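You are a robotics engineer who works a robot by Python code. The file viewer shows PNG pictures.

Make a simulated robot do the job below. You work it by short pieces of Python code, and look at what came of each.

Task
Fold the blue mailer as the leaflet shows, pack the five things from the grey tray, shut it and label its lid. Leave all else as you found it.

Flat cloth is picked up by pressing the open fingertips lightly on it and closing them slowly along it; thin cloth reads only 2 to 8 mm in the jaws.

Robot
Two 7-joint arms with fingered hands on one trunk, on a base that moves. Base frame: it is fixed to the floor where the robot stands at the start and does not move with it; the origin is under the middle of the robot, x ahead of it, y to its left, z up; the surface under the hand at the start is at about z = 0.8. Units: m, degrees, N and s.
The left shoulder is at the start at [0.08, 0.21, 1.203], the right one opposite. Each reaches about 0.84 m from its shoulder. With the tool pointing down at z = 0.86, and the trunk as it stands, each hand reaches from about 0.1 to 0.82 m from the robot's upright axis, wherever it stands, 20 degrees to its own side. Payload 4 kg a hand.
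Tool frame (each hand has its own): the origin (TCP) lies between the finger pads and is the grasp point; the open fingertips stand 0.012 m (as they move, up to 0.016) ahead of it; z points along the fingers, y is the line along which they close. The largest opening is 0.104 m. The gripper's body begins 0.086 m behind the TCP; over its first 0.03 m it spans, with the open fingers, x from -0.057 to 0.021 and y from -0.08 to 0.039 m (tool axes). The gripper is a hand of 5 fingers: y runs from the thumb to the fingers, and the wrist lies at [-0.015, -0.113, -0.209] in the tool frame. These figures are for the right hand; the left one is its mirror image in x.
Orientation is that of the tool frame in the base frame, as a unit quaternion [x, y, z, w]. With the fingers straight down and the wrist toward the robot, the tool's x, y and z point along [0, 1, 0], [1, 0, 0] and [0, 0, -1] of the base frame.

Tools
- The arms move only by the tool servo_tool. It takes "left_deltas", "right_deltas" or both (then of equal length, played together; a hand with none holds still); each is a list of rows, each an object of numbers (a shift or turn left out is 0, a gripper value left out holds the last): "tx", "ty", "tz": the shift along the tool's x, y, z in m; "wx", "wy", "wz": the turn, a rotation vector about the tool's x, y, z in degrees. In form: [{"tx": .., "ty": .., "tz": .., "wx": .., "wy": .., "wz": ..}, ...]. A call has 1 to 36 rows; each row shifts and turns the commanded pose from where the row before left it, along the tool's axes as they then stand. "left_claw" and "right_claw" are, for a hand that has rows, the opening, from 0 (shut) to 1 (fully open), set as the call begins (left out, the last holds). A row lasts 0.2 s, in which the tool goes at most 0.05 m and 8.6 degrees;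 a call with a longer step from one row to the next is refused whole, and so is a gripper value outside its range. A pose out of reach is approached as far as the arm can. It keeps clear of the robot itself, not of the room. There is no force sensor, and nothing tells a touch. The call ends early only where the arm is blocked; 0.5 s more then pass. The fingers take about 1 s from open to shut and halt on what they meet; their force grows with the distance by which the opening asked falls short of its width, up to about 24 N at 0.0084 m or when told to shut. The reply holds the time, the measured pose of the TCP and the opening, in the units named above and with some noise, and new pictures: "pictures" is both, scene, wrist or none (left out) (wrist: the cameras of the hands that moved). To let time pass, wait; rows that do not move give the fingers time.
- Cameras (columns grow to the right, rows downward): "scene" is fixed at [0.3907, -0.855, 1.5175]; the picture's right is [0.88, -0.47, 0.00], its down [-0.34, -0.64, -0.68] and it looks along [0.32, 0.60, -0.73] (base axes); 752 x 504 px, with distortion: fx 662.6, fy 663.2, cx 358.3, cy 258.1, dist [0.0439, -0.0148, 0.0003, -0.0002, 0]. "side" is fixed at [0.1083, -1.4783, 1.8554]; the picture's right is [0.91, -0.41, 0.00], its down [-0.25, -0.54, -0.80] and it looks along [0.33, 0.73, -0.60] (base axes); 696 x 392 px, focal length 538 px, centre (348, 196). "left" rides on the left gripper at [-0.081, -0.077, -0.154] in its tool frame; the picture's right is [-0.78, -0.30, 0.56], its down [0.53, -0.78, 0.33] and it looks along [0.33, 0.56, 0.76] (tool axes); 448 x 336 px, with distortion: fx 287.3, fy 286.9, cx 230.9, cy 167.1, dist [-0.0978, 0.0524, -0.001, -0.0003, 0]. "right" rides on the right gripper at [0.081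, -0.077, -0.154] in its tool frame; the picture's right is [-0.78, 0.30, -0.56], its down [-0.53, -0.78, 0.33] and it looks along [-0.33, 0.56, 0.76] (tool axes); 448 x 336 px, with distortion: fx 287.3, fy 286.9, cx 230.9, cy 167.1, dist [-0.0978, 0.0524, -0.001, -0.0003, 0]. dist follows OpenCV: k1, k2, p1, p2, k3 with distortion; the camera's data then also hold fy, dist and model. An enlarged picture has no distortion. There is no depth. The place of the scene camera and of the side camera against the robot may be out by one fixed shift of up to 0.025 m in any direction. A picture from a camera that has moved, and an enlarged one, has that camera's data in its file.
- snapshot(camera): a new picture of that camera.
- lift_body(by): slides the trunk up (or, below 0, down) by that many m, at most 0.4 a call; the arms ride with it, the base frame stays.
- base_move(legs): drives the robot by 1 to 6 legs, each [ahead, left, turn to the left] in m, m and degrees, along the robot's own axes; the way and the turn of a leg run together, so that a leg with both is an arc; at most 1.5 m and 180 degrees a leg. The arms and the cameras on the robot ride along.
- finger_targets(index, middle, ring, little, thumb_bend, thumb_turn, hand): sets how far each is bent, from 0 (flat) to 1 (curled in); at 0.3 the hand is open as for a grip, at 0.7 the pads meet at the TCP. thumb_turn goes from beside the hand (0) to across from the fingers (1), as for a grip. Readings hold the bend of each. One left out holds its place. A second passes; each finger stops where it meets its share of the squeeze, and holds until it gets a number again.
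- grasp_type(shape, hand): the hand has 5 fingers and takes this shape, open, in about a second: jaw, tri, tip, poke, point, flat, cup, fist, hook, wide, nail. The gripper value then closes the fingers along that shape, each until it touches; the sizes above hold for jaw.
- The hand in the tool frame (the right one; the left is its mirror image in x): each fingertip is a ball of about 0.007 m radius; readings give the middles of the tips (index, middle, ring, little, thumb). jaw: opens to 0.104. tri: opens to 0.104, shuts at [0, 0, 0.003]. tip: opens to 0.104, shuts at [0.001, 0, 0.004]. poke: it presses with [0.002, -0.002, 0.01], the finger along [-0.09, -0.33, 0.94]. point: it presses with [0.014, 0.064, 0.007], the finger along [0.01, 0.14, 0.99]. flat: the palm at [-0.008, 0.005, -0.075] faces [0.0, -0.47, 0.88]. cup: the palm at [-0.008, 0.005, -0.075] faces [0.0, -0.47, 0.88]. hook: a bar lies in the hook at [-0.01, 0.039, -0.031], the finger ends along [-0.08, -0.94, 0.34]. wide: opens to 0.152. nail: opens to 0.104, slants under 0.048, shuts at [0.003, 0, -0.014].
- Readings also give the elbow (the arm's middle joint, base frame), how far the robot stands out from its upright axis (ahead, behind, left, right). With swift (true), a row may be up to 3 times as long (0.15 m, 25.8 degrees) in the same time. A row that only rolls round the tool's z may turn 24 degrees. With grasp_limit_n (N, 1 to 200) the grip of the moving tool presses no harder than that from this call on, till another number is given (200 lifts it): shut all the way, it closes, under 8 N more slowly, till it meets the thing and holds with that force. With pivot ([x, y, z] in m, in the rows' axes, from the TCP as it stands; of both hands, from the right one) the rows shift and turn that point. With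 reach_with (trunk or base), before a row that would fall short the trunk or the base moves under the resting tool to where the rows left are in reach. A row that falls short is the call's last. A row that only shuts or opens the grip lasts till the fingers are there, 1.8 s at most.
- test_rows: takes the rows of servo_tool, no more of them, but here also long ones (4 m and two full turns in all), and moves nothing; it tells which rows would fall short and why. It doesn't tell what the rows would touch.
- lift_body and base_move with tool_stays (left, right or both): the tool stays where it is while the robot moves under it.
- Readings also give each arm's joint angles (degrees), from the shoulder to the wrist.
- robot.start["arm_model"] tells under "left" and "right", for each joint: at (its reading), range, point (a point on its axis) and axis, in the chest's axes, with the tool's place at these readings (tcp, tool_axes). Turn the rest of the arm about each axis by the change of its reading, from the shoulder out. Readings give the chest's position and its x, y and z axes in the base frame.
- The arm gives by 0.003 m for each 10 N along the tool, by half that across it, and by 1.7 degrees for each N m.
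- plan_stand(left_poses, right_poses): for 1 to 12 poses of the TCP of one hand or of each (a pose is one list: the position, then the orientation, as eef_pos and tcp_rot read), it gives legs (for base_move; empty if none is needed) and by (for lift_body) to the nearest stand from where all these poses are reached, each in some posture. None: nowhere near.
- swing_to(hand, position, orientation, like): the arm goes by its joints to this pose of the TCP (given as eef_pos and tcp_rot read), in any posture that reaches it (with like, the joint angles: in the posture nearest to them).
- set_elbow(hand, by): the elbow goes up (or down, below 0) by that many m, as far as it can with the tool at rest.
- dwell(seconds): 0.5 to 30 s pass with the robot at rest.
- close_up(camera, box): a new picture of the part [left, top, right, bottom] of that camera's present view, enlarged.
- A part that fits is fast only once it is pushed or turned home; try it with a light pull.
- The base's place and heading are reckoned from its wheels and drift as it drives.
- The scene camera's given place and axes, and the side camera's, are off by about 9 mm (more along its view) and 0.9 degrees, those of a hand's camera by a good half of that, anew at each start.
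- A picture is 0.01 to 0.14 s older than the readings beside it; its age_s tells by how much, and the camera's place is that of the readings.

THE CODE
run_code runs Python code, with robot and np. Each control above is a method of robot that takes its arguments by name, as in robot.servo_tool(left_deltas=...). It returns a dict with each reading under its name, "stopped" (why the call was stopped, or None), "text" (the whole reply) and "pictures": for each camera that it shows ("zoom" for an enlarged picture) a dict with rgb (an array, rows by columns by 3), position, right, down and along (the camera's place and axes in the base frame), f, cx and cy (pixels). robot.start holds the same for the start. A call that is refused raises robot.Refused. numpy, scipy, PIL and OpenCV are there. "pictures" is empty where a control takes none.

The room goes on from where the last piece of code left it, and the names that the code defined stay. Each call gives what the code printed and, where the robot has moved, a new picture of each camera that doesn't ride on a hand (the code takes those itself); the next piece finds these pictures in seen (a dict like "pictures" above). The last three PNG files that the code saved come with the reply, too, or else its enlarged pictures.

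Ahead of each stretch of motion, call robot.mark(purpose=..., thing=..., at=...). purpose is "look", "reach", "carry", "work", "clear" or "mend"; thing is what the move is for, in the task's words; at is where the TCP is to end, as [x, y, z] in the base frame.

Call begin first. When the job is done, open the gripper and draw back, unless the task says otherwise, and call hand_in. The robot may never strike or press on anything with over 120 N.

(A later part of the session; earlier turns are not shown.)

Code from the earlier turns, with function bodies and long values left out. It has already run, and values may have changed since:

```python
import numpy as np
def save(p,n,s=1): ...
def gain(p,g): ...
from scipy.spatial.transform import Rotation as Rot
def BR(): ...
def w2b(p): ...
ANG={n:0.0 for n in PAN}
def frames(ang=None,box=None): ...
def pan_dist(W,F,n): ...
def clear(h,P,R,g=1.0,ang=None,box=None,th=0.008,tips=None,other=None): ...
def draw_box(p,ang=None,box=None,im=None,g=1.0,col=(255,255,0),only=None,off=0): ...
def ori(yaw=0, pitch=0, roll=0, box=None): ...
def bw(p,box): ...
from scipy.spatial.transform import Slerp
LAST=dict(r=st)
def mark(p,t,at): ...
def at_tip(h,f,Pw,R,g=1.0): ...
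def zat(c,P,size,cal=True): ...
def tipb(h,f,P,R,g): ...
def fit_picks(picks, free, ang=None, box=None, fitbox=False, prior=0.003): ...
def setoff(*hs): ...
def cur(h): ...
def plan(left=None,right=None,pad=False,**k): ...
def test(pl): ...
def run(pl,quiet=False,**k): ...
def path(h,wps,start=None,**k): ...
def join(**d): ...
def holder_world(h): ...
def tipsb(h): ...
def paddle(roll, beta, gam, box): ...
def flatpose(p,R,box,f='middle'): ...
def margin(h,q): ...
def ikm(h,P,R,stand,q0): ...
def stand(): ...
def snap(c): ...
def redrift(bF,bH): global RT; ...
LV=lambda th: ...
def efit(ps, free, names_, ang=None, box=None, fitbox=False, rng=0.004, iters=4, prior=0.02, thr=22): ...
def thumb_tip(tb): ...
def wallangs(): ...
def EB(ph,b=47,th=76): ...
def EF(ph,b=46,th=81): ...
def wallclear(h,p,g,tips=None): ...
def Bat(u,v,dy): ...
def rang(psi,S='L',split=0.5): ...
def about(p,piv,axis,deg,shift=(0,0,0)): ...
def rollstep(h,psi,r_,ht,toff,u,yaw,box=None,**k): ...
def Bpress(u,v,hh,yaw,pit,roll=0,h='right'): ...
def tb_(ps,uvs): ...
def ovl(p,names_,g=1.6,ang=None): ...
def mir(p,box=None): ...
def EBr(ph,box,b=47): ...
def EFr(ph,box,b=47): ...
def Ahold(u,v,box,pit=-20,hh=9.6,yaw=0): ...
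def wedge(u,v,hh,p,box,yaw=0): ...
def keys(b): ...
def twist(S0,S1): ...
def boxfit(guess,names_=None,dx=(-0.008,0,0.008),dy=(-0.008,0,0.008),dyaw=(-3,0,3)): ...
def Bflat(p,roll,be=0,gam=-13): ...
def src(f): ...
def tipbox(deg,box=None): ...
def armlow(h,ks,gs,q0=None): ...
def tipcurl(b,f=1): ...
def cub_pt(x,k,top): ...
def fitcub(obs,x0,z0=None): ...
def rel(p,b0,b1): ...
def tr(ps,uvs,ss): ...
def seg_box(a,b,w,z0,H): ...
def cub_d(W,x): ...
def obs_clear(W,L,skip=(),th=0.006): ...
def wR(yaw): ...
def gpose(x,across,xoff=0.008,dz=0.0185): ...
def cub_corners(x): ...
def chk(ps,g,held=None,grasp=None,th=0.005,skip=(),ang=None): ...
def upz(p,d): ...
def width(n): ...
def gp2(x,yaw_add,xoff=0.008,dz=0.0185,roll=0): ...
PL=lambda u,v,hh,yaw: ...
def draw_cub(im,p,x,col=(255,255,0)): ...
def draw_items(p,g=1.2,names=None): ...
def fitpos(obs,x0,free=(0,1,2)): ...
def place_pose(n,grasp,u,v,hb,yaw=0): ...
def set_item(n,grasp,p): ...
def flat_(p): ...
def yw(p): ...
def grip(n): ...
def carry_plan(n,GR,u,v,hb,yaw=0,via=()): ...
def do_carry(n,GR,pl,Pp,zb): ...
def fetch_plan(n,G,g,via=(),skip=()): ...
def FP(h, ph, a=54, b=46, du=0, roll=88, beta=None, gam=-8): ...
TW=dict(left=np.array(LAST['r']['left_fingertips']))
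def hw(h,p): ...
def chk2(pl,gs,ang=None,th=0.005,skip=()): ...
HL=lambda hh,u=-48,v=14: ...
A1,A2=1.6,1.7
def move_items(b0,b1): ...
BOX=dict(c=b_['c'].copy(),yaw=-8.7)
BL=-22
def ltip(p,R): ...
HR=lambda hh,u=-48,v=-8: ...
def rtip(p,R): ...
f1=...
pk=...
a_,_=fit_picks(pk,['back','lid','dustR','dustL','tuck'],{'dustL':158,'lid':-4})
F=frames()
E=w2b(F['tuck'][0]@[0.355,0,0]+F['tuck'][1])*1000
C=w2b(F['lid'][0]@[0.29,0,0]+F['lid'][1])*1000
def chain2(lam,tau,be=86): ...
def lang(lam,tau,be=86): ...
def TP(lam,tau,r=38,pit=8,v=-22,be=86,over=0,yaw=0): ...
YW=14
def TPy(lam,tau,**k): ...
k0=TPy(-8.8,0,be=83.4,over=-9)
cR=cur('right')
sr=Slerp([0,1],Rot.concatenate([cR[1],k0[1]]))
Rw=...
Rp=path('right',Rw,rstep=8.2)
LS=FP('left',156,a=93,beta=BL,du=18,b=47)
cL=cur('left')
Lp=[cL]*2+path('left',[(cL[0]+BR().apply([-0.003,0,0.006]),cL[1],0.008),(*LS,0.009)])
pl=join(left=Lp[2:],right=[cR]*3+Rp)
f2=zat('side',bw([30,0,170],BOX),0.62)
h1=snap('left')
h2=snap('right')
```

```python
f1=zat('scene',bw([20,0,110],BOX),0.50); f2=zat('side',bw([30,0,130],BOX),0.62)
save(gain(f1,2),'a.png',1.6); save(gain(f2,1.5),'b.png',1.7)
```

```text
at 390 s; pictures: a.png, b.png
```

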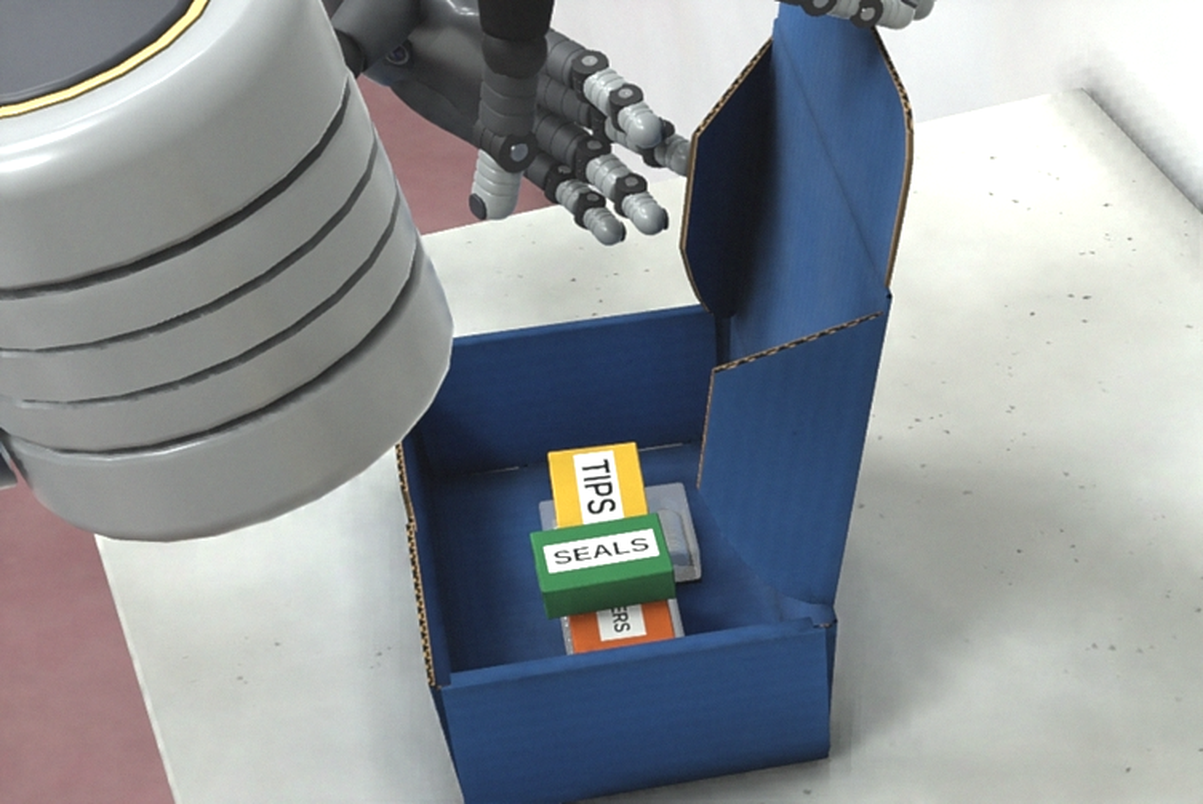

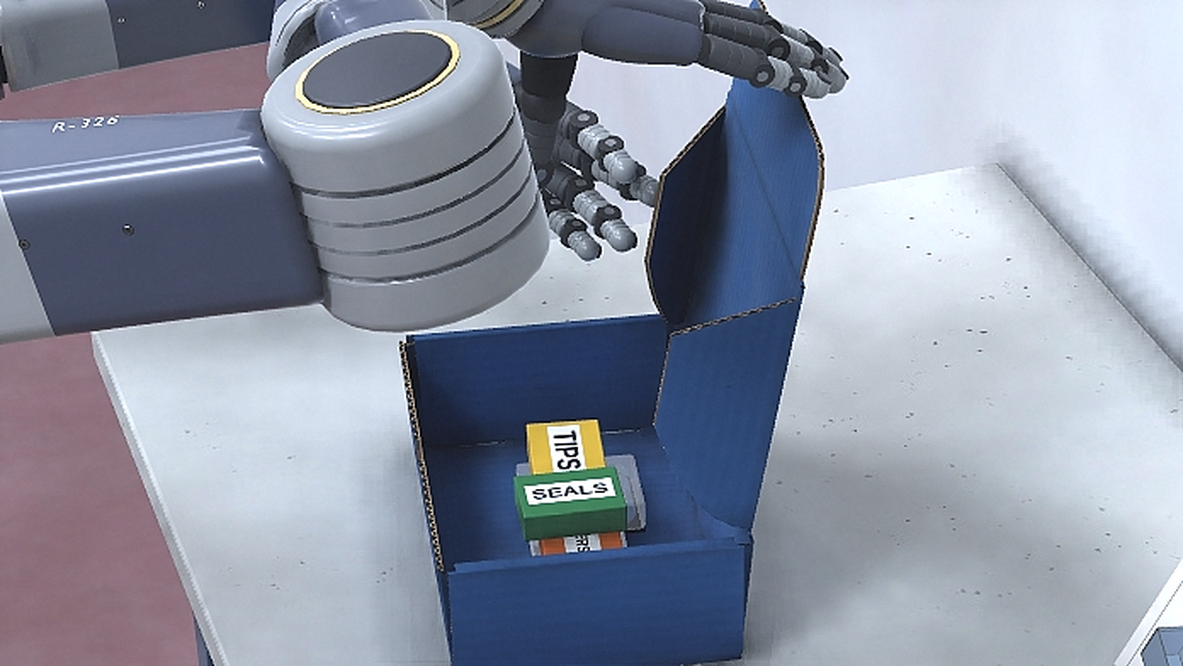

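```python
pk=[(f1,np.array([830,754])/A1,'sideR',(75.5,-115.5,-1),None),(f1,np.array([826,626])/A1,'sideR',(75.5,-186.5,-0.5),None),(f1,np.array([442,689])/A1,'sideR',(-75.5,-186.5,-0.5),None),
(f2,np.array([407,336])/A2,'sideL',(-75.5,187,-1),None),(f2,np.array([743,544])/A2,'sideR',(75.5,-186.5,-0.5),None),(f2,np.array([742,655])/A2,'sideR',(75.5,-115.5,-1),None),(f2,np.array([449,573])/A2,'sideR',(-75.5,-186.5,-0.5),None),
(f1,np.array([600,317])/A1,'sideL',(-75.5,187,-1),(75.5,187,-1)),
(f1,np.array([432,685])/A1,'front',(-145,-112,0),None),(f2,np.array([402,343])/A2,'front',(-145,112,0),None),(f2,np.array([441,570])/A2,'front',(-145,-112,0),None),
(f1,np.array([714,371])/A1,'dustR',(262,-167,0),None),(f2,np.array([670,333])/A2,'dustR',(262,-167,0),None),
(f1,np.array([891,294])/A1,'lid',(290,-104,0),None),(f2,np.array([804,285])/A2,'lid',(290,-104,0),None),
(f1,np.array([694,136])/A1,'dustL',(262,167,0),None),(f2,np.array([661,176])/A2,'dustL',(262,167,0),None),(f1,np.array([772,38])/A1,'dustL',(284,104,0),None),(f2,np.array([725,107])/A2,'dustL',(284,104,0),None),(f1,np.array([836,606])/A1,'lid',(145.5,-104,0),None),
(h2,np.array([296,305])/2,'dustL',(262,167,0),None),(h2,np.array([310,160])/2,'lid',(290,104,0),None),(h2,np.array([480,147])/2,'tuck',(355,-80,0),(355,80,0))]
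a_,b_=fit_picks(pk,['front','back','lid','dustR','dustL','tuck'],{'dustL':140},fitbox=True); print(np.round(w2b(b_['c'])*1000,1))
save(draw_box(f1,a_,b_,g=2),'a.png',1.6); save(draw_box(h2,a_,b_,g=1.2),'b.png',2)
```

```text
{'front': 86.2, 'back': 83.6, 'lid': -3.2, 'dustR': 83.8, 'dustL': 139.9, 'tuck': -1.9} res [ 0.  -0.6 -0.5 -0.5 -0.2 -0.4  0.  -0.1 -0.1 -0.8  0.5  0.3  0.4 -0.3 -0.2  0.4 -0.8 -0.7 -0.2  0.1 -0.  -0.5  0.5  0.1  0.2 -0.6  0.8  0.9  0.3
  0.1  0.2 -0.1  0.3  0.3  0.5 -0.3 -0.2 -0.3  0.3  0.2 -0.3  0.3  0.3  0.2  0.1  0.2  0.7  0.1  0.7  1.7  0.4  2.   2.2  0.7  2.9 -0.3  0.3  0.2
 -2.5 -1.1 -1.9 -1.2 -0.2 -1.5  0. ] {'c': array([ 0.6259, -0.0937,  0.8   ]), 'yaw': np.float64(-14.416838258167196)}
[13.4 -0.5  0. ]
at 390 s; pictures: a.png, b.png
```

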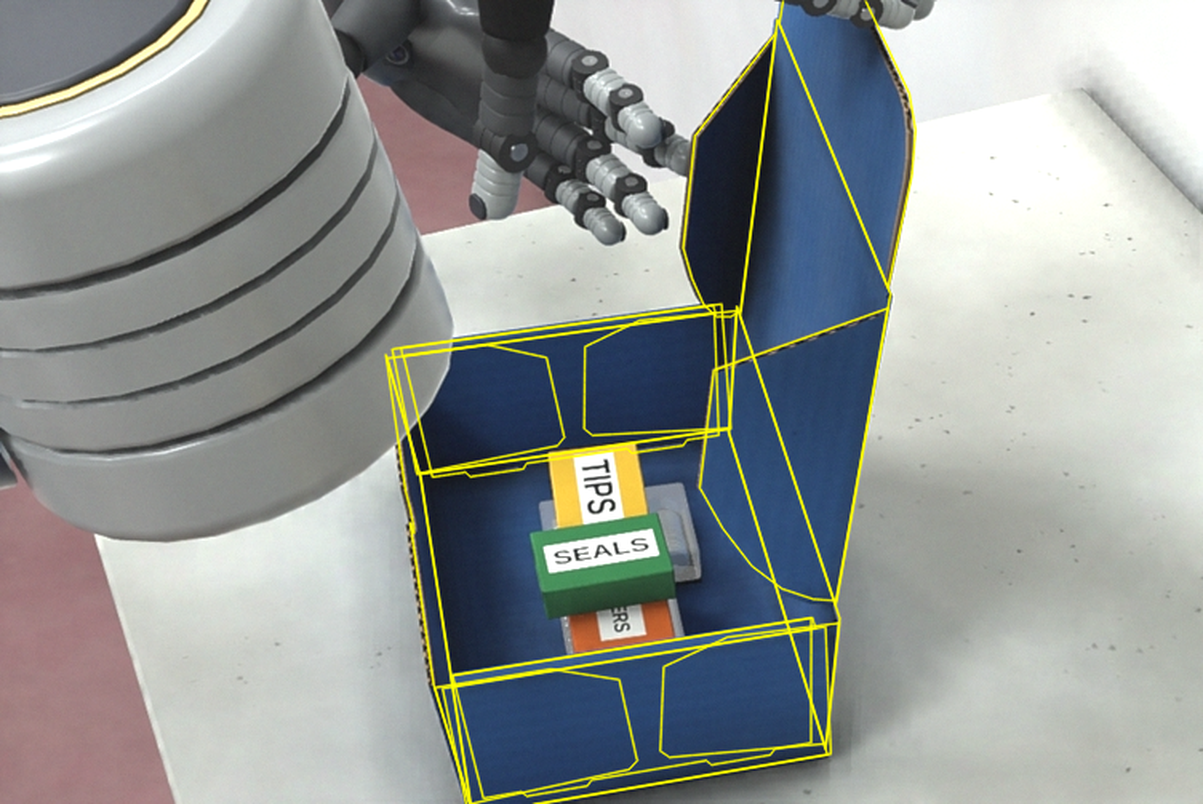

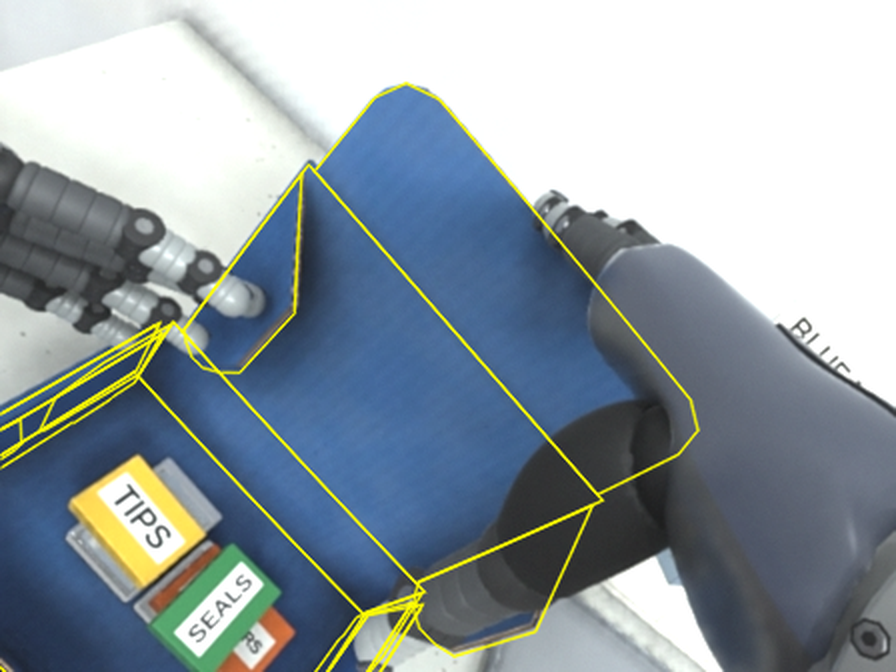

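```python
move_items(BOX,b_); BOX=dict(c=b_['c'].copy(),yaw=b_['yaw']); ANG.update({k:a_[k] for k in ('front','back','lid','dustR','dustL','tuck')})
YW=16
def TPy(lam,tau,v=0,pit=21,**k): return TP(lam,tau,yaw=YW,v=v,pit=pit,**k)
print(tipsb('right'),tipsb('left'))
c0=cur('right')
seq=[(-9.6,-1,83.6,-7),(-9.6,-1,83.6,3),(-7,1,84,9),(-2,7,85,14),(2,16,86,17),(3,32,86,14),(1,50,86,9)]
ks=[TPy(l,t,be=b,over=o,r=35) for l,t,b,o in seq]
for (l,t,b,o),k in zip(seq,ks): print(l,t,[tipb('right',f,*k,'flat').tolist() for f in ('index','middle','ring')],clear('right',*k,'wide',{**lang(l,t,b)},None,0.008,tips=TW['right'],other=holder_world('left')))
pl=plan(right=[(*ks[0],0.012)]+[(*k,0.009) for k in ks[1:]]); test(pl)
print([tipb('right','index',*p,'flat').tolist() for p in pl['right'][:5]])
```

```text
[[119.  18. 283.]
 [138.  -0. 280.]
 [136. -24. 283.]
 [124. -50. 294.]
 [-23. -40. 236.]] [[  45.   75.  188.]
 [  53.   73.  155.]
 [  44.   81.  143.]
 [  28.  103.  125.]
 [-113.  110.  193.]]
-9.6 -1 [[134.0, 17.0, 281.0], [152.0, -0.0, 284.0], [149.0, -24.0, 286.0]] ['tuck:index 4']
-9.6 -1 [[131.0, 17.0, 271.0], [148.0, 0.0, 274.0], [145.0, -24.0, 276.0]] ['tuck:index -6']
-7 1 [[116.0, 17.0, 267.0], [134.0, 0.0, 270.0], [131.0, -24.0, 273.0]] ['tuck:ring -8']
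-2 7 [[88.0, 17.0, 264.0], [106.0, 0.0, 267.0], [103.0, -24.0, 269.0]] ['tuck:middle -9']
2 16 [[62.0, 17.0, 258.0], [79.0, -0.0, 261.0], [76.0, -24.0, 263.0]] ['tuck:middle -8']
3 32 [[43.0, 17.0, 252.0], [61.0, 0.0, 255.0], [58.0, -24.0, 258.0]] ['tuck:middle -9']
1 50 [[37.0, 17.0, 245.0], [54.0, -0.0, 248.0], [51.0, -24.0, 250.0]] ['tuck:ring -8']
test: 15 rows; every row is in reach
[[130.0, 19.0, 280.0], [135.0, 18.0, 281.0], [133.0, 18.0, 276.0], [129.0, 17.0, 270.0], [119.0, 17.0, 268.0]]
at 390 s; pictures: scene, side
```

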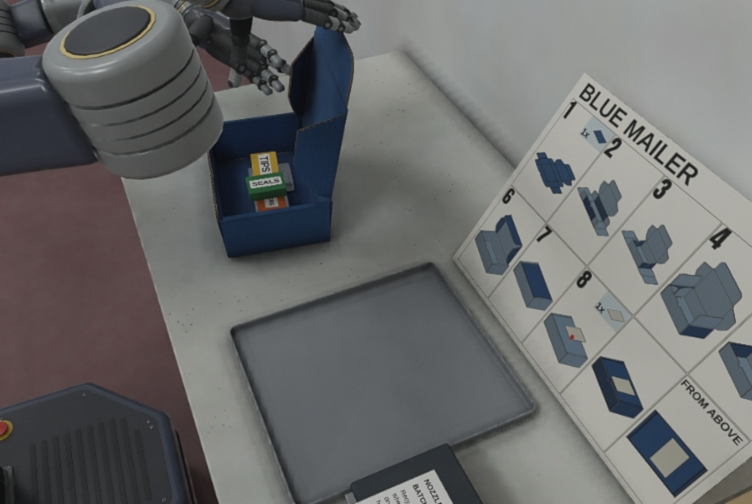

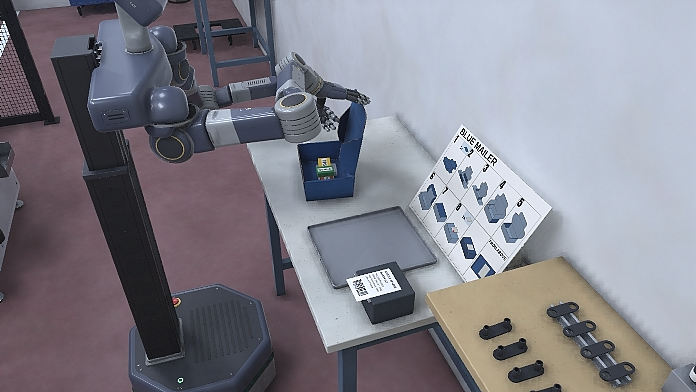

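```python
k0=TPy(-9.6,-1,be=83.6,over=-10,r=35)
pl=plan(right=[(*k0,0.012)]+[(*k,0.009) for k in ks[1:6]])
mark('work','tuck flap of the blue mailer',ks[5][0]); r=run(pl); print(tipsb('left'),tipsb('right'))
f1=zat('scene',bw([20,0,130],BOX),0.55); f2=zat('side',bw([30,0,150],BOX),0.62); h1=snap('left'); h2=snap('right'); A=lang(3,32,86)
save(draw_box(f2,A,g=1.5,only=['tuck','lid','sideR']),'a.png',1.7); save(draw_box(h1,A,g=1.2,only=['tuck','lid']),'b.png',2); save(draw_box(h2,A,g=1.2,only=['tuck','lid']),'c.png',2)
```

```text
left P [0.5957 0.0052 0.9837] err [ 0.8 -1.4  0.4] [0.1 0.  0.4] off [-1.   2.5 -0.4] open 0.146 bend [0.01, 0.02, 0.0, 0.0, 0.27, 0.97] q [ 60.  46. -66.  73. 122. -81.   6.]
right P [ 0.594  -0.0991  1.0083] err [1.2 1.8 8.2] [ 0.2 -1.3  0.5] off [ 1.7 -0.2 -0.4] open 0.1495 bend [0.0, 0.0, 0.0, 0.0, 0.27, 0.98] q [  12.   96. -100.  113.   32.  -85.  101.]
t 393.5 stopped None
[[  44.   76.  189.]
 [  46.   69.  163.]
 [  43.   80.  145.]
 [  27.  103.  127.]
 [-113.  110.  195.]] [[ 44.  21. 269.]
 [ 61.   2. 267.]
 [ 57. -22. 268.]
 [ 41. -48. 275.]
 [-88. -26. 185.]]
at 393 s; pictures: scene, side, a.png, b.png, c.png
```

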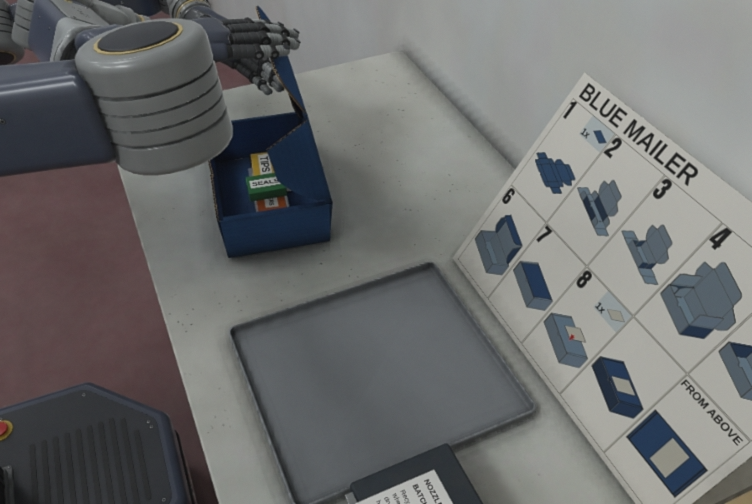

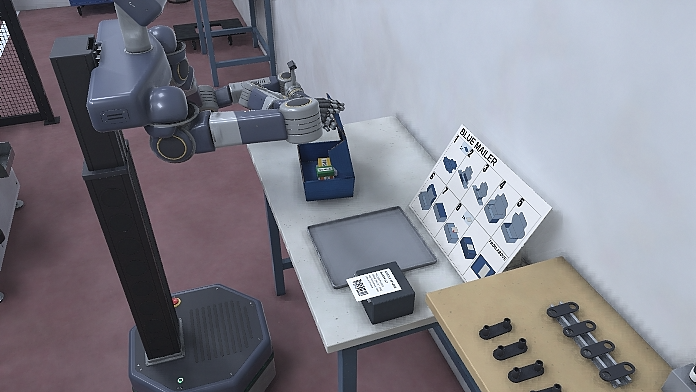

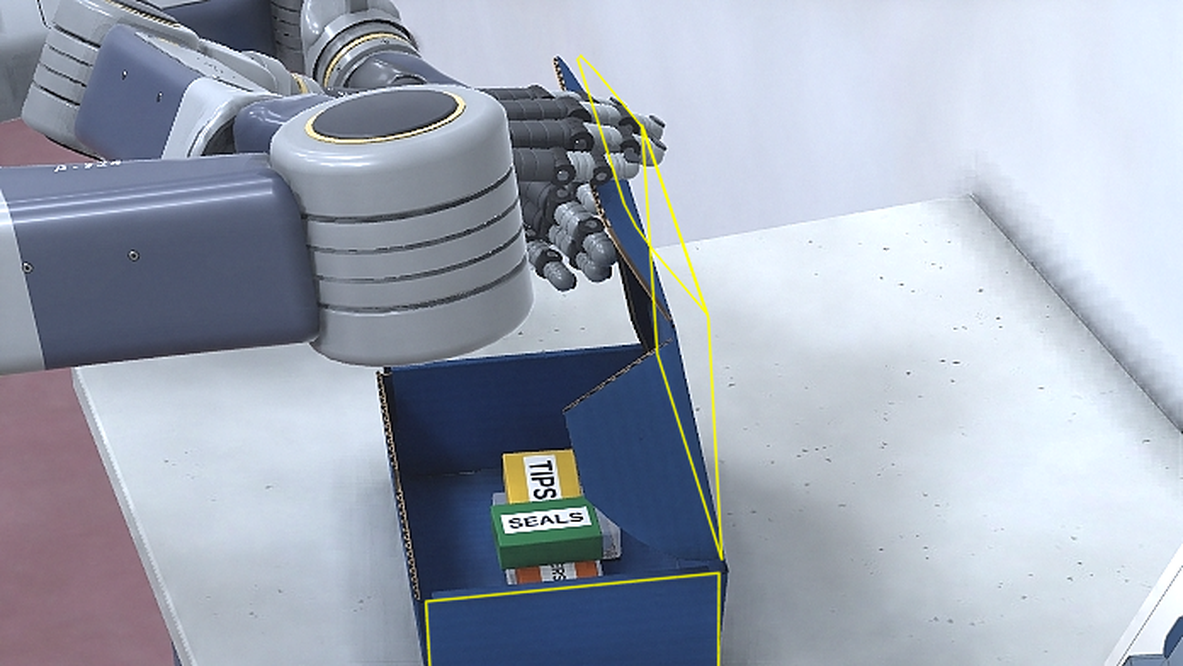

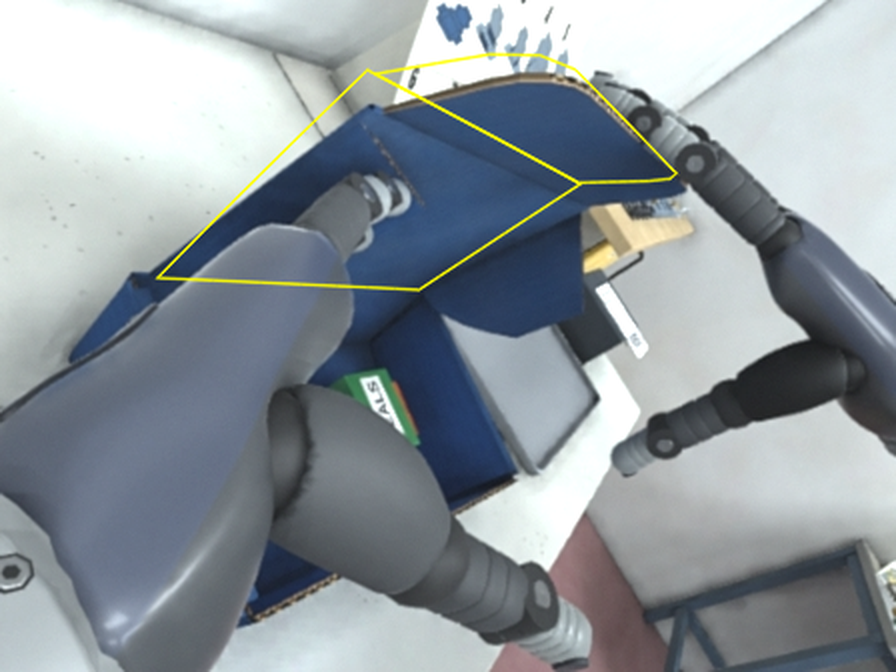

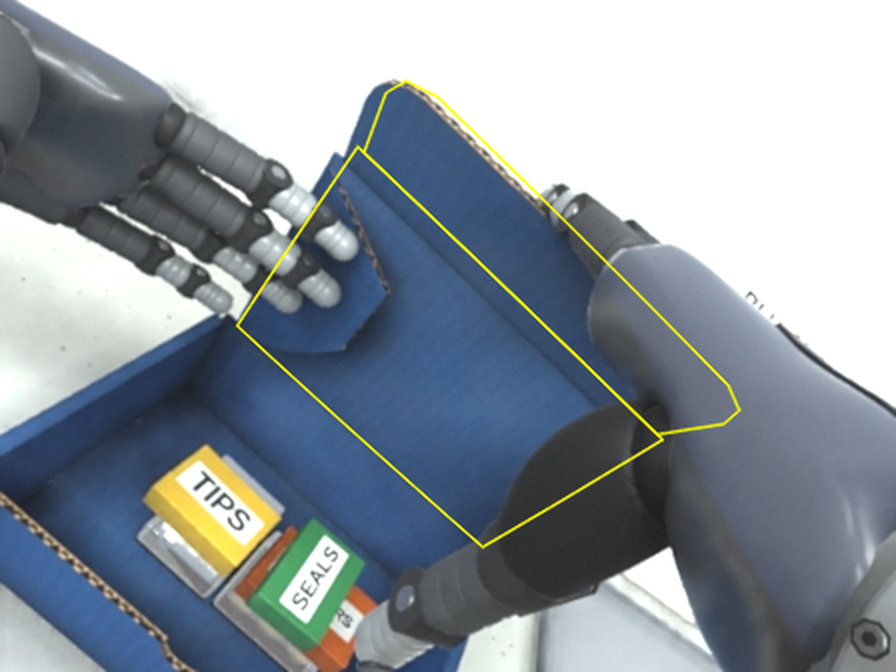

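```python
def fit_lid(pk,A0,free=('lid','tuck')):
    a,_=fit_picks(pk,list(free),A0); print('lambda',round(a['lid']+a['back']-90,1)); return a
pk=[(f2,np.array([674,322])/A2,'lid',(290,-104,0),None),(h1,np.array([374,105])/2,'lid',(290,104,0),None),(h2,np.array([335,152])/2,'lid',(290,104,0),None),(f2,np.array([565,410])/A2,'dustR',(262,-167,0),None),(h1,np.array([582,310])/2,'dustR',(262,-167,0),None),
(h2,np.array([480,146])/2,'tuck',(355,-80,0),(355,80,0)),(h1,np.array([615,112])/2,'tuck',(355,-80,0),(355,80,0)),(h2,np.array([387,290])/2,'dustL',(262,167,0),None),(f2,np.array([722,556])/A2,'lid',(145.5,-104,0),None)]
a_=fit_lid(pk,{**lang(12,22,85),'dustL':168},('back','lid','tuck','dustR','dustL'))
F=frames(a_); E=w2b(F['tuck'][0]@[0.355,0,0]+F['tuck'][1])*1000; C=w2b(F['lid'][0]@[0.29,0,0]+F['lid'][1])*1000; print('E',E.round(),'C',C.round())
```

```text
{'back': 84.4, 'lid': 15.5, 'tuck': 19.9, 'dustR': 84.0, 'dustL': 165.2} res [ 1.  -0.9 -0.7 -1.7 -1.1  0.8  0.3 -1.9  0.4  0.2  0.5  0.8 -1.5 -0.2  1.2 -0.3  0.4 -1.5 -3.2 -1.5  1.  -1.3 -1.2] 
lambda 9.9
E [ 24.  -0. 271.] C [ 56.   0. 215.]
at 393 s; pictures: none, as the robot has not moved
```

```python
ANG.update({k:a_[k] for k in ('back','lid','dustR','dustL','tuck')})
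seq=[(9,35,84.5,14,28),(8,52,84.5,10,30),(7,70,84.5,8,33),(6,84,84.5,7,35)]
ks=[TPy(l,t,be=b,over=o,r=r_) for l,t,b,o,r_ in seq]; print(tipb('right','middle',*cur('right'),'flat'),[tipb('right','middle',*k,'flat').tolist() for k in ks])
pl=plan(right=[(*k,0.007) for k in ks])
mark('work','tuck flap of the blue mailer',ks[-1][0]); r=run(pl); print(tipsb('left'),tipsb('right'))
f2=zat('side',bw([30,0,150],BOX),0.62); h1=snap('left'); h2=snap('right'); A=lang(6,84,84.5)
save(draw_box(f2,A,g=1.5,only=['tuck','lid','sideR']),'a.png',1.7); save(draw_box(h1,A,g=1.2,only=['tuck','lid']),'b.png',2); save(draw_box(h2,A,g=1.2,only=['tuck','lid']),'c.png',2)
```

```text
[ 61.   0. 255.] [[46.0, -0.0, 245.0], [37.0, 0.0, 235.0], [31.0, -0.0, 224.0], [31.0, 0.0, 218.0]]
left P [0.595  0.0045 0.9821] err [ 0.1 -2.1 -1.2] [0.4 0.4 0.1] off [-1.   2.5 -0.4] open 0.1465 bend [0.0, 0.0, 0.0, 0.0, 0.27, 0.97] q [ 60.  46. -67.  72. 122. -81.   6.]
right P [ 0.565  -0.0931  0.9665] err [1.3 0.3 4.3] [ 0.1 -0.2  0.4] off [ 1.7 -0.2 -0.4] open 0.1481 bend [0.0, 0.0, 0.0, 0.0, 0.27, 0.98] q [   8.   90. -106.  115.   26.  -90.  107.]
t 395.6 stopped None
[[  46.   75.  186.]
 [  51.   67.  168.]
 [  43.   79.  142.]
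 [  27.  102.  124.]
 [-114.  109.  194.]] [[  18.   14.  225.]
 [  32.    1.  225.]
 [  29.  -23.  225.]
 [  11.  -50.  228.]
 [-118.  -27.  144.]]
at 396 s; pictures: scene, side, a.png, b.png, c.png
```

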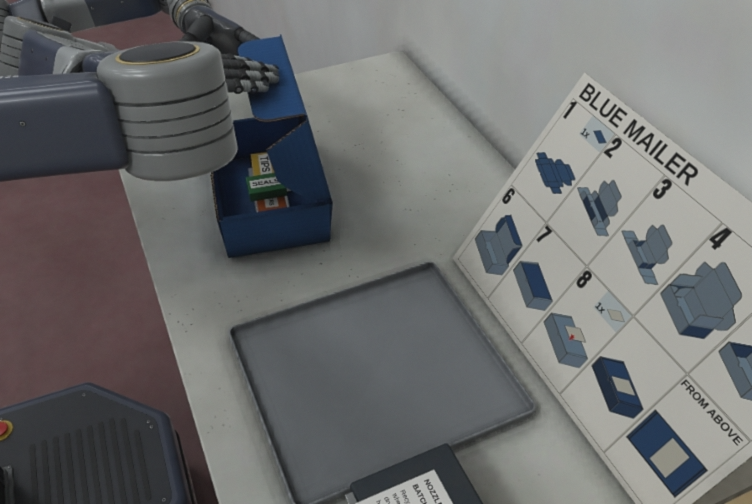

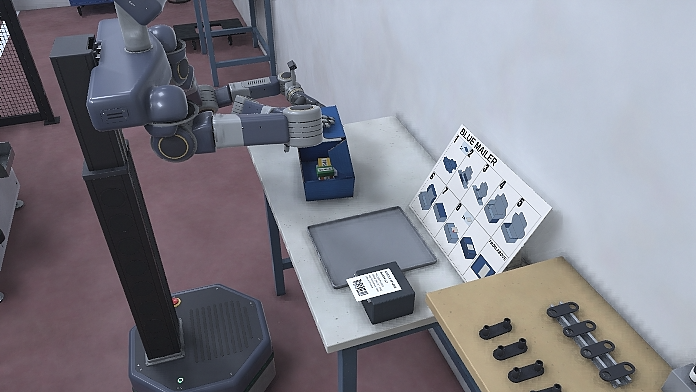

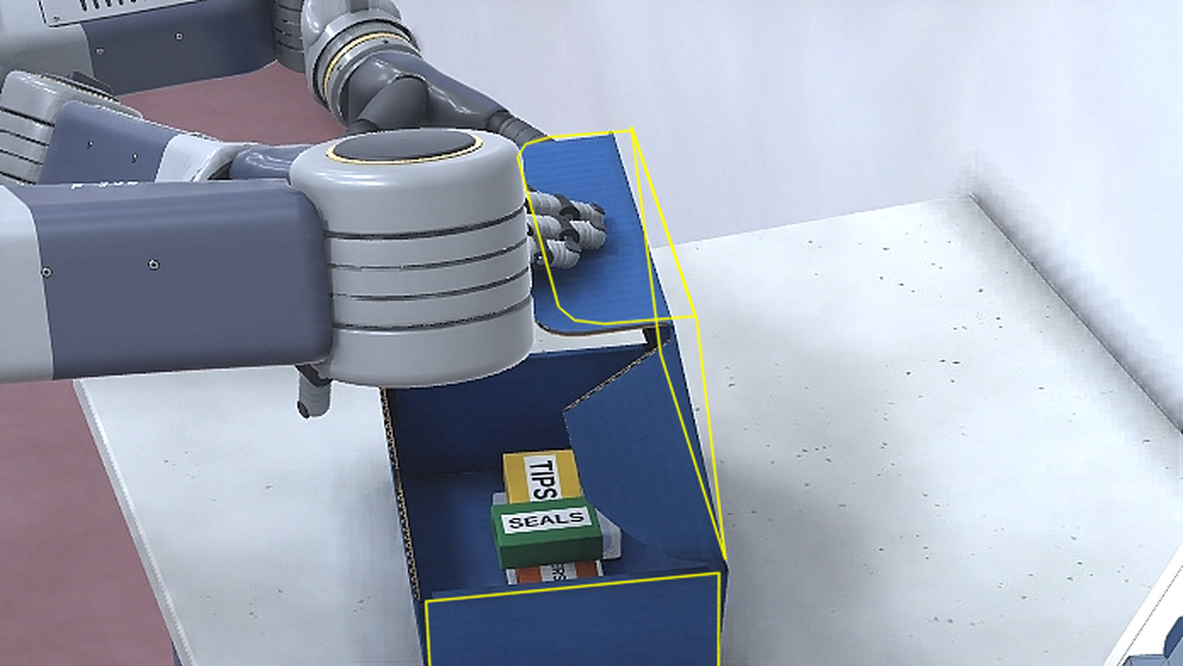

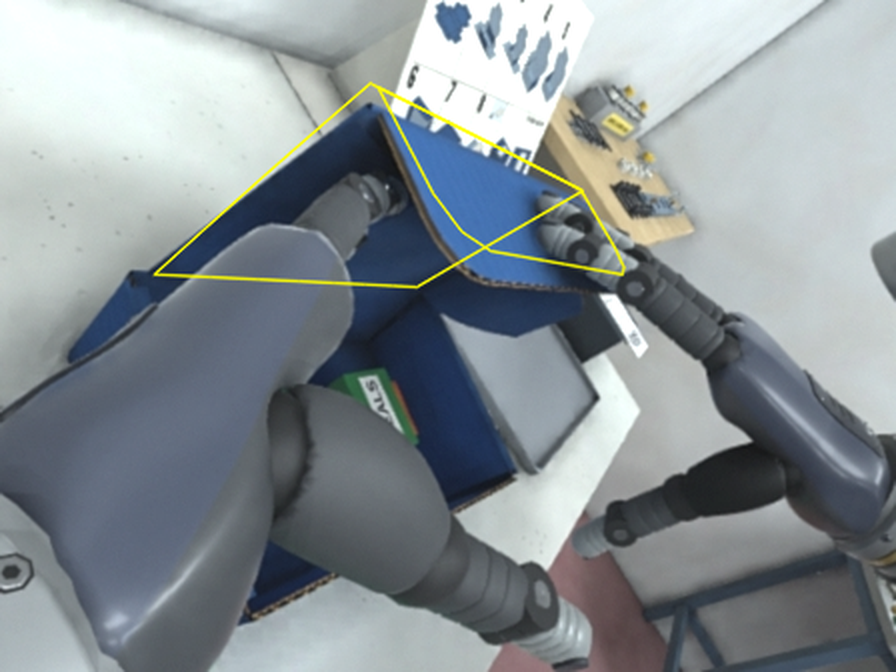

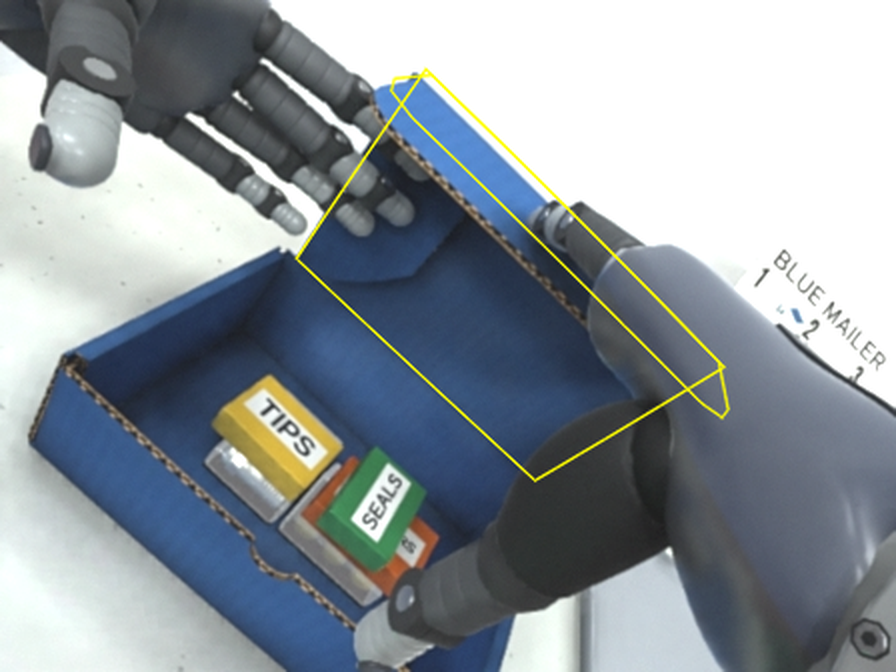

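```python
def LP(lam,a=118,v=48,be=85,over=0,beta=None,gam=-40):
    H,C,d,n=chain2(lam,0,be); T=H+a*d+(8.6-over)*n; beta=np.interp(lam,[10,60],[4,30]) if beta is None else beta
    return flatpose([T[0],v,T[1]],paddle(90-lam,beta,gam,BOX),BOX)
TW['left']=np.array([[-0.0112,0.0945,-0.0235],[0.011,0.107,-0.021],[0.0325,0.098,-0.025],[0.0555,0.076,-0.037],[-0.0052,-0.0638,0.0006]])
kr=[TPy(10,94,be=84.5,over=6,r=29),TPy(11,108,be=84.5,over=6,r=33)]
cL=cur('left'); print(tipb('left','middle',*cL,'flat'))
yawfix=Rot.from_euler('z',0,degrees=True)
l1=(cL[0]+BR().apply([-0.003,0,-0.014]),cL[1])
def ltipR(p,R): return (at_tip('left','middle',bw(p,BOX),R,'flat'),R)
def fl(ph,a=76,b=45,lam=11):
    H,C,d,n=chain2(lam,0,84.5); q=np.radians(ph); T=H+a*d-n*(b*np.sin(q)-8.6*np.cos(q)); return [T[0],104+b*np.cos(q)+8.6*np.sin(q),T[1]]
Ls=LP(11,be=84.5,over=-10); sl=Slerp([0,1],Rot.concatenate([cL[1],Ls[1]])); print('turn',np.degrees((cL[1].inv()*Ls[1]).magnitude()))
arc=[(*ltipR(fl(ph),cL[1]),0.008) for ph in (145,125,103,82)]
Lw2=arc+[(*ltipR([28,142,148],sl(0.1)),0.02),(*ltipR([86,140,175],sl(0.6)),0.03),(*ltipR([96,95,188],sl(1)),0.03),(*Ls,0.025)]
R1=path('right',[(*k,0.007) for k in kr]); L1=path('left',[(*l1,0.006)])
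L2=path('left',Lw2,start=l1,rstep=8.2)
n1=max(len(R1),len(L1)); pl=join(left=(L1+[L1[-1]]*n1)[:n1]+L2,right=R1); print(len(R1),len(L1),len(L2))
def angf(i): return {**lang(11,108,84.5),'dustL':160 if i<n1 else (120 if i<n1+8 else 88)}
chk2(pl,dict(left='wide',right='wide'),ang=angf,th=0.006); test(pl)
armlow('left',[Ls,LP(30),LP(50),LP(70),LP(91)],['flat']*5)
for lam in (30,50,70,91): print(lam,clear('left',*LP(lam),'wide',{**lang(lam,104 if lam<80 else 90,85),'dustL':89,'dustR':89},None,0.012,tips=TW['left'],other=hw('right',TPy(min(lam,70),104,r=28,pit=np.interp(lam,[10,70],[21,8])))))
```

```text
[ 49.  70. 165.]
turn 48.326850073551526
3 3 18
  0 L ['lid:middle_nail 1', 'tuck:index 0', 'dustL:middle -7'] R ['tuck:middle 3']
  1 L ['lid:middle_nail 3', 'tuck:index 3', 'dustL:middle -5'] R ['tuck:middle -1']
  2 L ['lid:middle_nail 5', 'dustL:middle -4'] R ['tuck:middle -5']
  3 L ['dustL:index -9'] R ['tuck:middle -5']
  4 L ['dustL:middle -9'] R ['tuck:middle -5']
  5 L ['dustL:middle -8'] R ['tuck:middle -5']
  6 L ['dustL:middle -5'] R ['tuck:middle -5']
  7 L ['dustL:middle 3'] R ['tuck:middle -5']
  8 L [] R ['tuck:middle -5']
  20 L ['lid:little 3', 'dustL:little 4'] R ['tuck:middle -5']
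test: 21 rows; left hand would fall short: row 17, 18, 19 (row 17: joint 6 at its end (1 is at the shoulder); short by 0.009 m and 3.0 degrees; no clear posture reaches the last pose from here; it does with the base 0.1 m ahead and 0.0 to the left; it does with the tool turned by [0.0, -10.0, 11.0] degrees about the base axes; with reach_with the robot looks for a place from which the rows are in reach)
[  15.   92. -116.   15.  164. -115.   -2.] 12.8 low wrist [140. 128. 310.] 274 w [173. 198. 374.] elb [-125.  217.  407.]
[  23.   88. -109.   27.  164. -115.   17.] 71.3 low wrist [157. 123. 268.] 232 w [152. 207. 329.] elb [-139.  255.  387.]
[  28.   73.  -93.   31.  164. -115.   45.] 125.3 low wrist [255. 163. 168.] 112 w [121. 222. 219.] elb [-164.  275.  301.]
[  29.   53.  -73.   30.  164. -115.   76.] 138.9 low wrist [224. 159.  38.] -18 w [ 67. 217.  95.] elb [-210.  256.  204.]
[  26.   42.  -59.   23.  164. -115.   97.] 130.7 low wrist [171. 168. -69.] -125 w [ 16. 208.   6.] elb [-242.  224.  158.]
30 ['lid:ring -8', 'dustL:little -8']
50 ['lid:ring -9', 'dustL:little -7']
70 ['lid:ring -10', 'tuck:ring 11', 'dustL:ring -9', 'stripL:middle 11', 'TABLE:wrist -17']
91 ['base:palm 9', 'back:palm 10', 'lid:index -9', 'tuck:little_nail 2', 'earFL:ring -11', 'earBL:palm -13', 'dustL:palm -12', 'sideL:palm -16', 'stripL:little -1', 'innerL:palm -16', 'TABLE:wrist -50']
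at 396 s; pictures: scene, side
```

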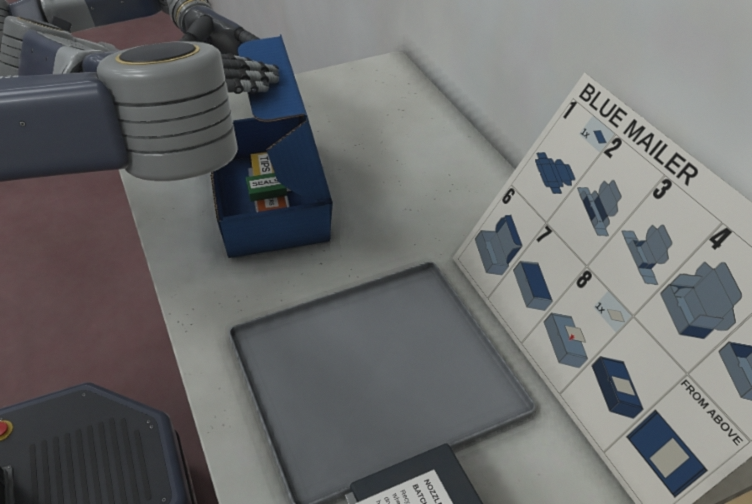

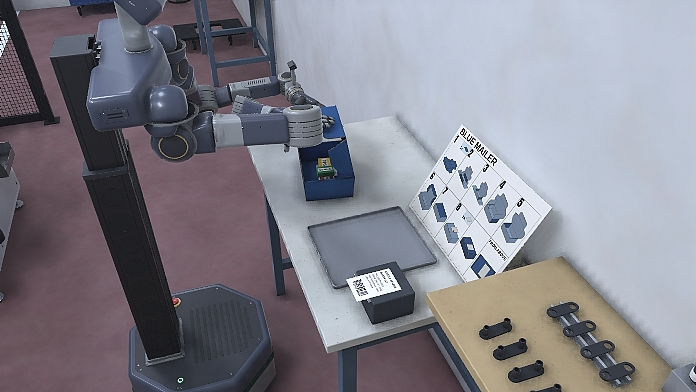

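```python
def LP(lam,a=118,v=48,be=85,over=0,beta=0,gam=-20,roll=None):
    H,C,d,n=chain2(lam,0,be); T=H+a*d+(8.6-over)*n
    k=flatpose([T[0],v,T[1]],paddle(90+lam if roll is None else roll,beta,gam,BOX),BOX)
    A={**lang(lam,104,be),'dustL':89}; W,L=hw('left',k); nw=BR().apply([n[0],0,n[1]]); F=frames(A); s=0.03
    for _ in range(30):
        W2=W.copy(); W2[:,:3]+=nw*s; dd=pan_dist(W2,F,'lid').min()+over/1000*0; s-=0.9*dd
    return k[0]+nw*(s-over/1000),k[1]
qL=np.array(LAST['r']['left_joint angles'])
for lam in (11,):
  for gam in (-40,-20,0):
    for beta in (-20,-10,0):
      for roll in (101,125,150):
        k=LP(lam,beta=beta,gam=gam,roll=roll,v=55); q,e,pts=ikm('left',*k,stand(),qL); m=margin('left',q); m[3]=q[3]-12
        W,L=hw('left',k); F=frames({**lang(lam,104,85),'dustL':88}); d=pan_dist(W,F,'lid'); i=d.argmin()
        if e<0.5 and m.min()>8: print(gam,beta,roll,np.round(q),round(m.min()),L[i],np.round(w2b(W[i,:3])*1000),clear('left',*k,'wide',{**lang(lam,108,85),'dustL':88},None,0.008,tips=TW['left'],other=hw('right',kr[1])))
```

```text
-40 -20 101 [ 48.  63. -63.  78. 102. -79.  12.] 36 ring [ 62. 111. 211.] ['lid:ring 0', 'tuck:ring 4', 'dustL:ring 0']
-40 -20 125 [ 52.  48. -60.  83.  94. -68. -12.] 47 middle [ 59. 110. 222.] ['lid:middle -0', 'tuck:index 0', 'dustL:middle 4']
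-40 -20 150 [ 43.  41. -51.  70. 102. -57. -50.] 58 palm [ 66. 115. 205.] ['lid:palm -0', 'tuck:palm 7', 'dustL:thumb -10']
-40 -10 101 [ 42.  68. -60.  67. 106. -91.   8.] 24 ring [ 65. 106. 206.] ['lid:ring 0', 'tuck:ring 4', 'dustL:ring 1']
-40 -10 125 [ 50.  56. -60.  79.  98. -77. -10.] 38 index [ 59.  71. 221.] ['lid:index 0', 'tuck:index 0', 'dustL:ring 5']
-40 -10 150 [ 45.  46. -52.  73.  95. -65. -40.] 50 index [ 62. 110. 219.] ['lid:index -0', 'tuck:index 3', 'dustL:thumb 3']
-40 0 101 [ 38.  80. -74.  55. 122. -95.   1.] 20 ring [ 64. 107. 207.] ['lid:ring 0', 'tuck:index 2', 'dustL:ring 1']
-40 0 125 [ 44.  63. -58.  71.  99. -87. -10.] 28 index [ 59.  67. 221.] ['lid:index 0', 'tuck:index 1', 'dustL:ring 7']
-40 0 150 [ 46.  51. -54.  76.  92. -73. -32.] 42 index [ 59.  94. 223.] ['lid:index -0', 'tuck:index -0', 'dustL:index 7']
-20 -20 101 [ 47.  56. -60.  64. 117. -84.  -4.] 31 little [ 71. 109. 164.] ['lid:little -0', 'tuck:index 2', 'dustL:little 0']
-20 -20 125 [ 42.  49. -52.  58. 115. -81. -33.] 34 index [ 61. 111. 215.] ['lid:index -0', 'tuck:index 3', 'dustL:index 1']
-20 -20 150 [ 34.  46. -41.  46. 116. -82. -66.] 33 index [ 66. 111. 193.] ['lid:index -0', 'dustL:index 0', 'sideL:thumb 3', 'stripL:thumb 1', 'innerL:thumb 3']
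-20 -10 101 [ 41.  64. -63.  52. 124. -93.  -9.] 22 little [ 72. 107. 162.] ['lid:little -0', 'tuck:index 3', 'dustL:little 1']
-20 -10 125 [ 40.  58. -57.  52. 118. -88. -33.] 27 index [ 62. 105. 219.] ['lid:index 0', 'tuck:index 2', 'dustL:index 4']
-20 -10 150 [ 37.  53. -49.  47. 115. -85. -62.] 30 index [ 64. 110. 203.] ['lid:index 0', 'tuck:index 7', 'dustL:index 0']
-20 0 101 [  33.   73.  -71.   36.  131. -104.  -16.] 11 little [ 71. 108. 163.] ['lid:little 0', 'tuck:index 2', 'dustL:little 1']
-20 0 125 [ 36.  66. -59.  44. 118. -96. -34.] 19 index [ 60. 101. 222.] ['lid:index 0', 'tuck:index 1', 'dustL:index 6']
-20 0 150 [ 36.  60. -52.  46. 113. -89. -58.] 26 index [ 64. 107. 212.] ['lid:index 0', 'tuck:index 3', 'dustL:index 1']
0 -20 101 [ 36.  51. -48.  43. 127. -95. -17.] 20 little [ 75. 108. 150.] ['lid:little 0', 'tuck:index 6', 'dustL:little 1']
0 -20 125 [  28.   54.  -43.   26.  127. -101.  -49.] 14 index [ 66. 106. 199.] ['lid:index -0', 'dustL:index 1']
at 396 s; pictures: none, as the robot has not moved
```

```python
def ev(lam,gam,beta,dr,v=45,a=120,q0=qL,show=True):
    k=LP(lam,a=a,beta=beta,gam=gam,roll=90+lam+dr,v=v); q,e,pts=ikm('left',*k,stand(),q0); m=margin('left',q); m[3]=q[3]-12
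    A={**lang(lam,106 if lam<75 else 90,85),'dustL':88,'dustR':88}; W,L=hw('left',k); d=pan_dist(W,frames(A),'lid'); i=d.argmin()
    o=hw('right',TPy(min(lam,70),106,r=30,pit=np.interp(lam,[10,70],[21,8])))
    if show: print(lam,gam,beta,dr,np.round(q),round(e,1),round(m.min()),L[i],np.round(w2b(W[i,:3])*1000),[s for s in clear('left',*k,'wide',A,None,0.008,tips=TW['left'],other=o) if not s.startswith('lid')])
    return k,q
for gam in (-60,-48):
    for beta in (6,12):
        for dr in (-8,4): ev(11,gam,beta,dr)
q=qL
for lam,gam,beta,dr in ((11,-52,9,-4),(25,-48,14,-4),(40,-44,20,-2),(55,-40,26,0),(70,-36,30,0),(91,-32,34,0)): k,q=ev(lam,gam,beta,dr,q0=q)
```

```text
11 -60 6 -8 [  23.   97.  -91.   44.  127. -103.   12.] 0.0 12 little [ 64. 101. 199.] ['tuck:index 3', 'dustL:little 1']
11 -60 6 4 [ 33.  93. -82.  62. 117. -92.  15.] 0.0 23 little [ 63. 106. 211.] ['tuck:index 2', 'dustL:little 1']
11 -60 12 -8 [  16.   97.  -97.   30.  132. -111.    6.] 0.0 4 ring [ 66.  69. 189.] ['tuck:index 2', 'dustL:little 3']
11 -60 12 4 [ 28.  96. -87.  52. 123. -98.  10.] 0.0 17 index [ 62.  32. 212.] ['tuck:index 1', 'dustL:little 4']
11 -48 6 -8 [  26.   91.  -86.   39.  131. -105.    4.] 0.0 10 little [ 66. 102. 188.] ['tuck:index 4', 'dustL:little 1']
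11 -48 6 4 [ 35.  87. -80.  56. 122. -94.   4.] 0.0 21 index [ 61.  37. 214.] ['tuck:index 1', 'dustL:little 2']
11 -48 12 -8 [  17.   92.  -92.   24.  134. -114.   -2.] 0.0 1 ring [ 67.  68. 184.] ['tuck:index 2', 'dustL:little 2']
11 -48 12 4 [  29.   91.  -85.   45.  127. -100.   -1.] 0.0 15 index [ 61.  37. 215.] ['tuck:index 1', 'dustL:little 5']
11 -52 9 -4 [  26.   93.  -88.   42.  129. -103.    4.] 0.0 12 index [ 61.  35. 214.] ['tuck:index 1', 'dustL:little 1']
25 -48 14 -4 [ 38.  89. -85.  62. 125. -94.   1.] 0.0 21 index [ 27.  37. 206.] ['tuck:index 1', 'dustL:little 3']
40 -44 20 -2 [ 49.  83. -83.  77. 118. -85.  -7.] 0.0 30 index [ -6.  39. 188.] ['tuck:index 1', 'dustL:little 6']
55 -40 26 0 [ 57.  77. -85.  89. 110. -78. -18.] 0.0 37 index [-33.  40. 162.] ['tuck:index 1']
70 -36 30 0 [ 65.  68. -87.  96. 100. -71. -30.] 0.0 42 middle [-29.  44. 121.] ['tuck:index 1']
91 -32 34 0 [ 78.  54. -95. 101.  86. -60. -50.] 0.0 29 middle [-39.  44.  79.] ['front:index 7', 'tuck:index 2', 'HAND:index-index 22']
at 396 s; pictures: none, as the robot has not moved
```

```python
def LPk(lam,over=0,be=85,v=46):
    xs=[11,25,40,55,70,91]
    return LP(lam,a=np.interp(lam,xs,[106,108,112,116,118,118]),v=v,be=be,over=over,beta=np.interp(lam,xs,[9,14,20,26,30,34]),gam=np.interp(lam,xs,[-50,-48,-44,-40,-36,-32]),roll=90+lam+np.interp(lam,xs,[3,0,-2,0,0,0]))
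Ls=LPk(11,over=-8,be=84.5); sl=Slerp([0,1],Rot.concatenate([cL[1],Ls[1]])); print(tipb('left','middle',*Ls,'flat'),tipb('left','index',*Ls,'flat'))
Lw2=arc+[(*ltipR([30,140,150],sl(0.15)),0.02),(*ltipR([74,136,168],sl(0.55)),0.03),(*ltipR([90,100,178],sl(0.9)),0.03),(*Ls,0.025)]
L2=path('left',Lw2,start=l1,rstep=8.2)
pl=join(left=(L1+[L1[-1]]*n1)[:n1]+L2,right=R1)
chk2({h:p[n1+7:] for h,p in pl.items()},dict(left='wide',right='wide'),ang={**lang(11,108,84.5),'dustL':90},th=0.007); test(pl)
```

```text
[ 80.  46. 180.] [ 69.  37. 201.]
  0 L ['dustL:middle 4'] R ['tuck:middle -5']
  1 L [] R ['tuck:middle -5']
test: 20 rows; every row is in reach
at 396 s; pictures: scene, side
```

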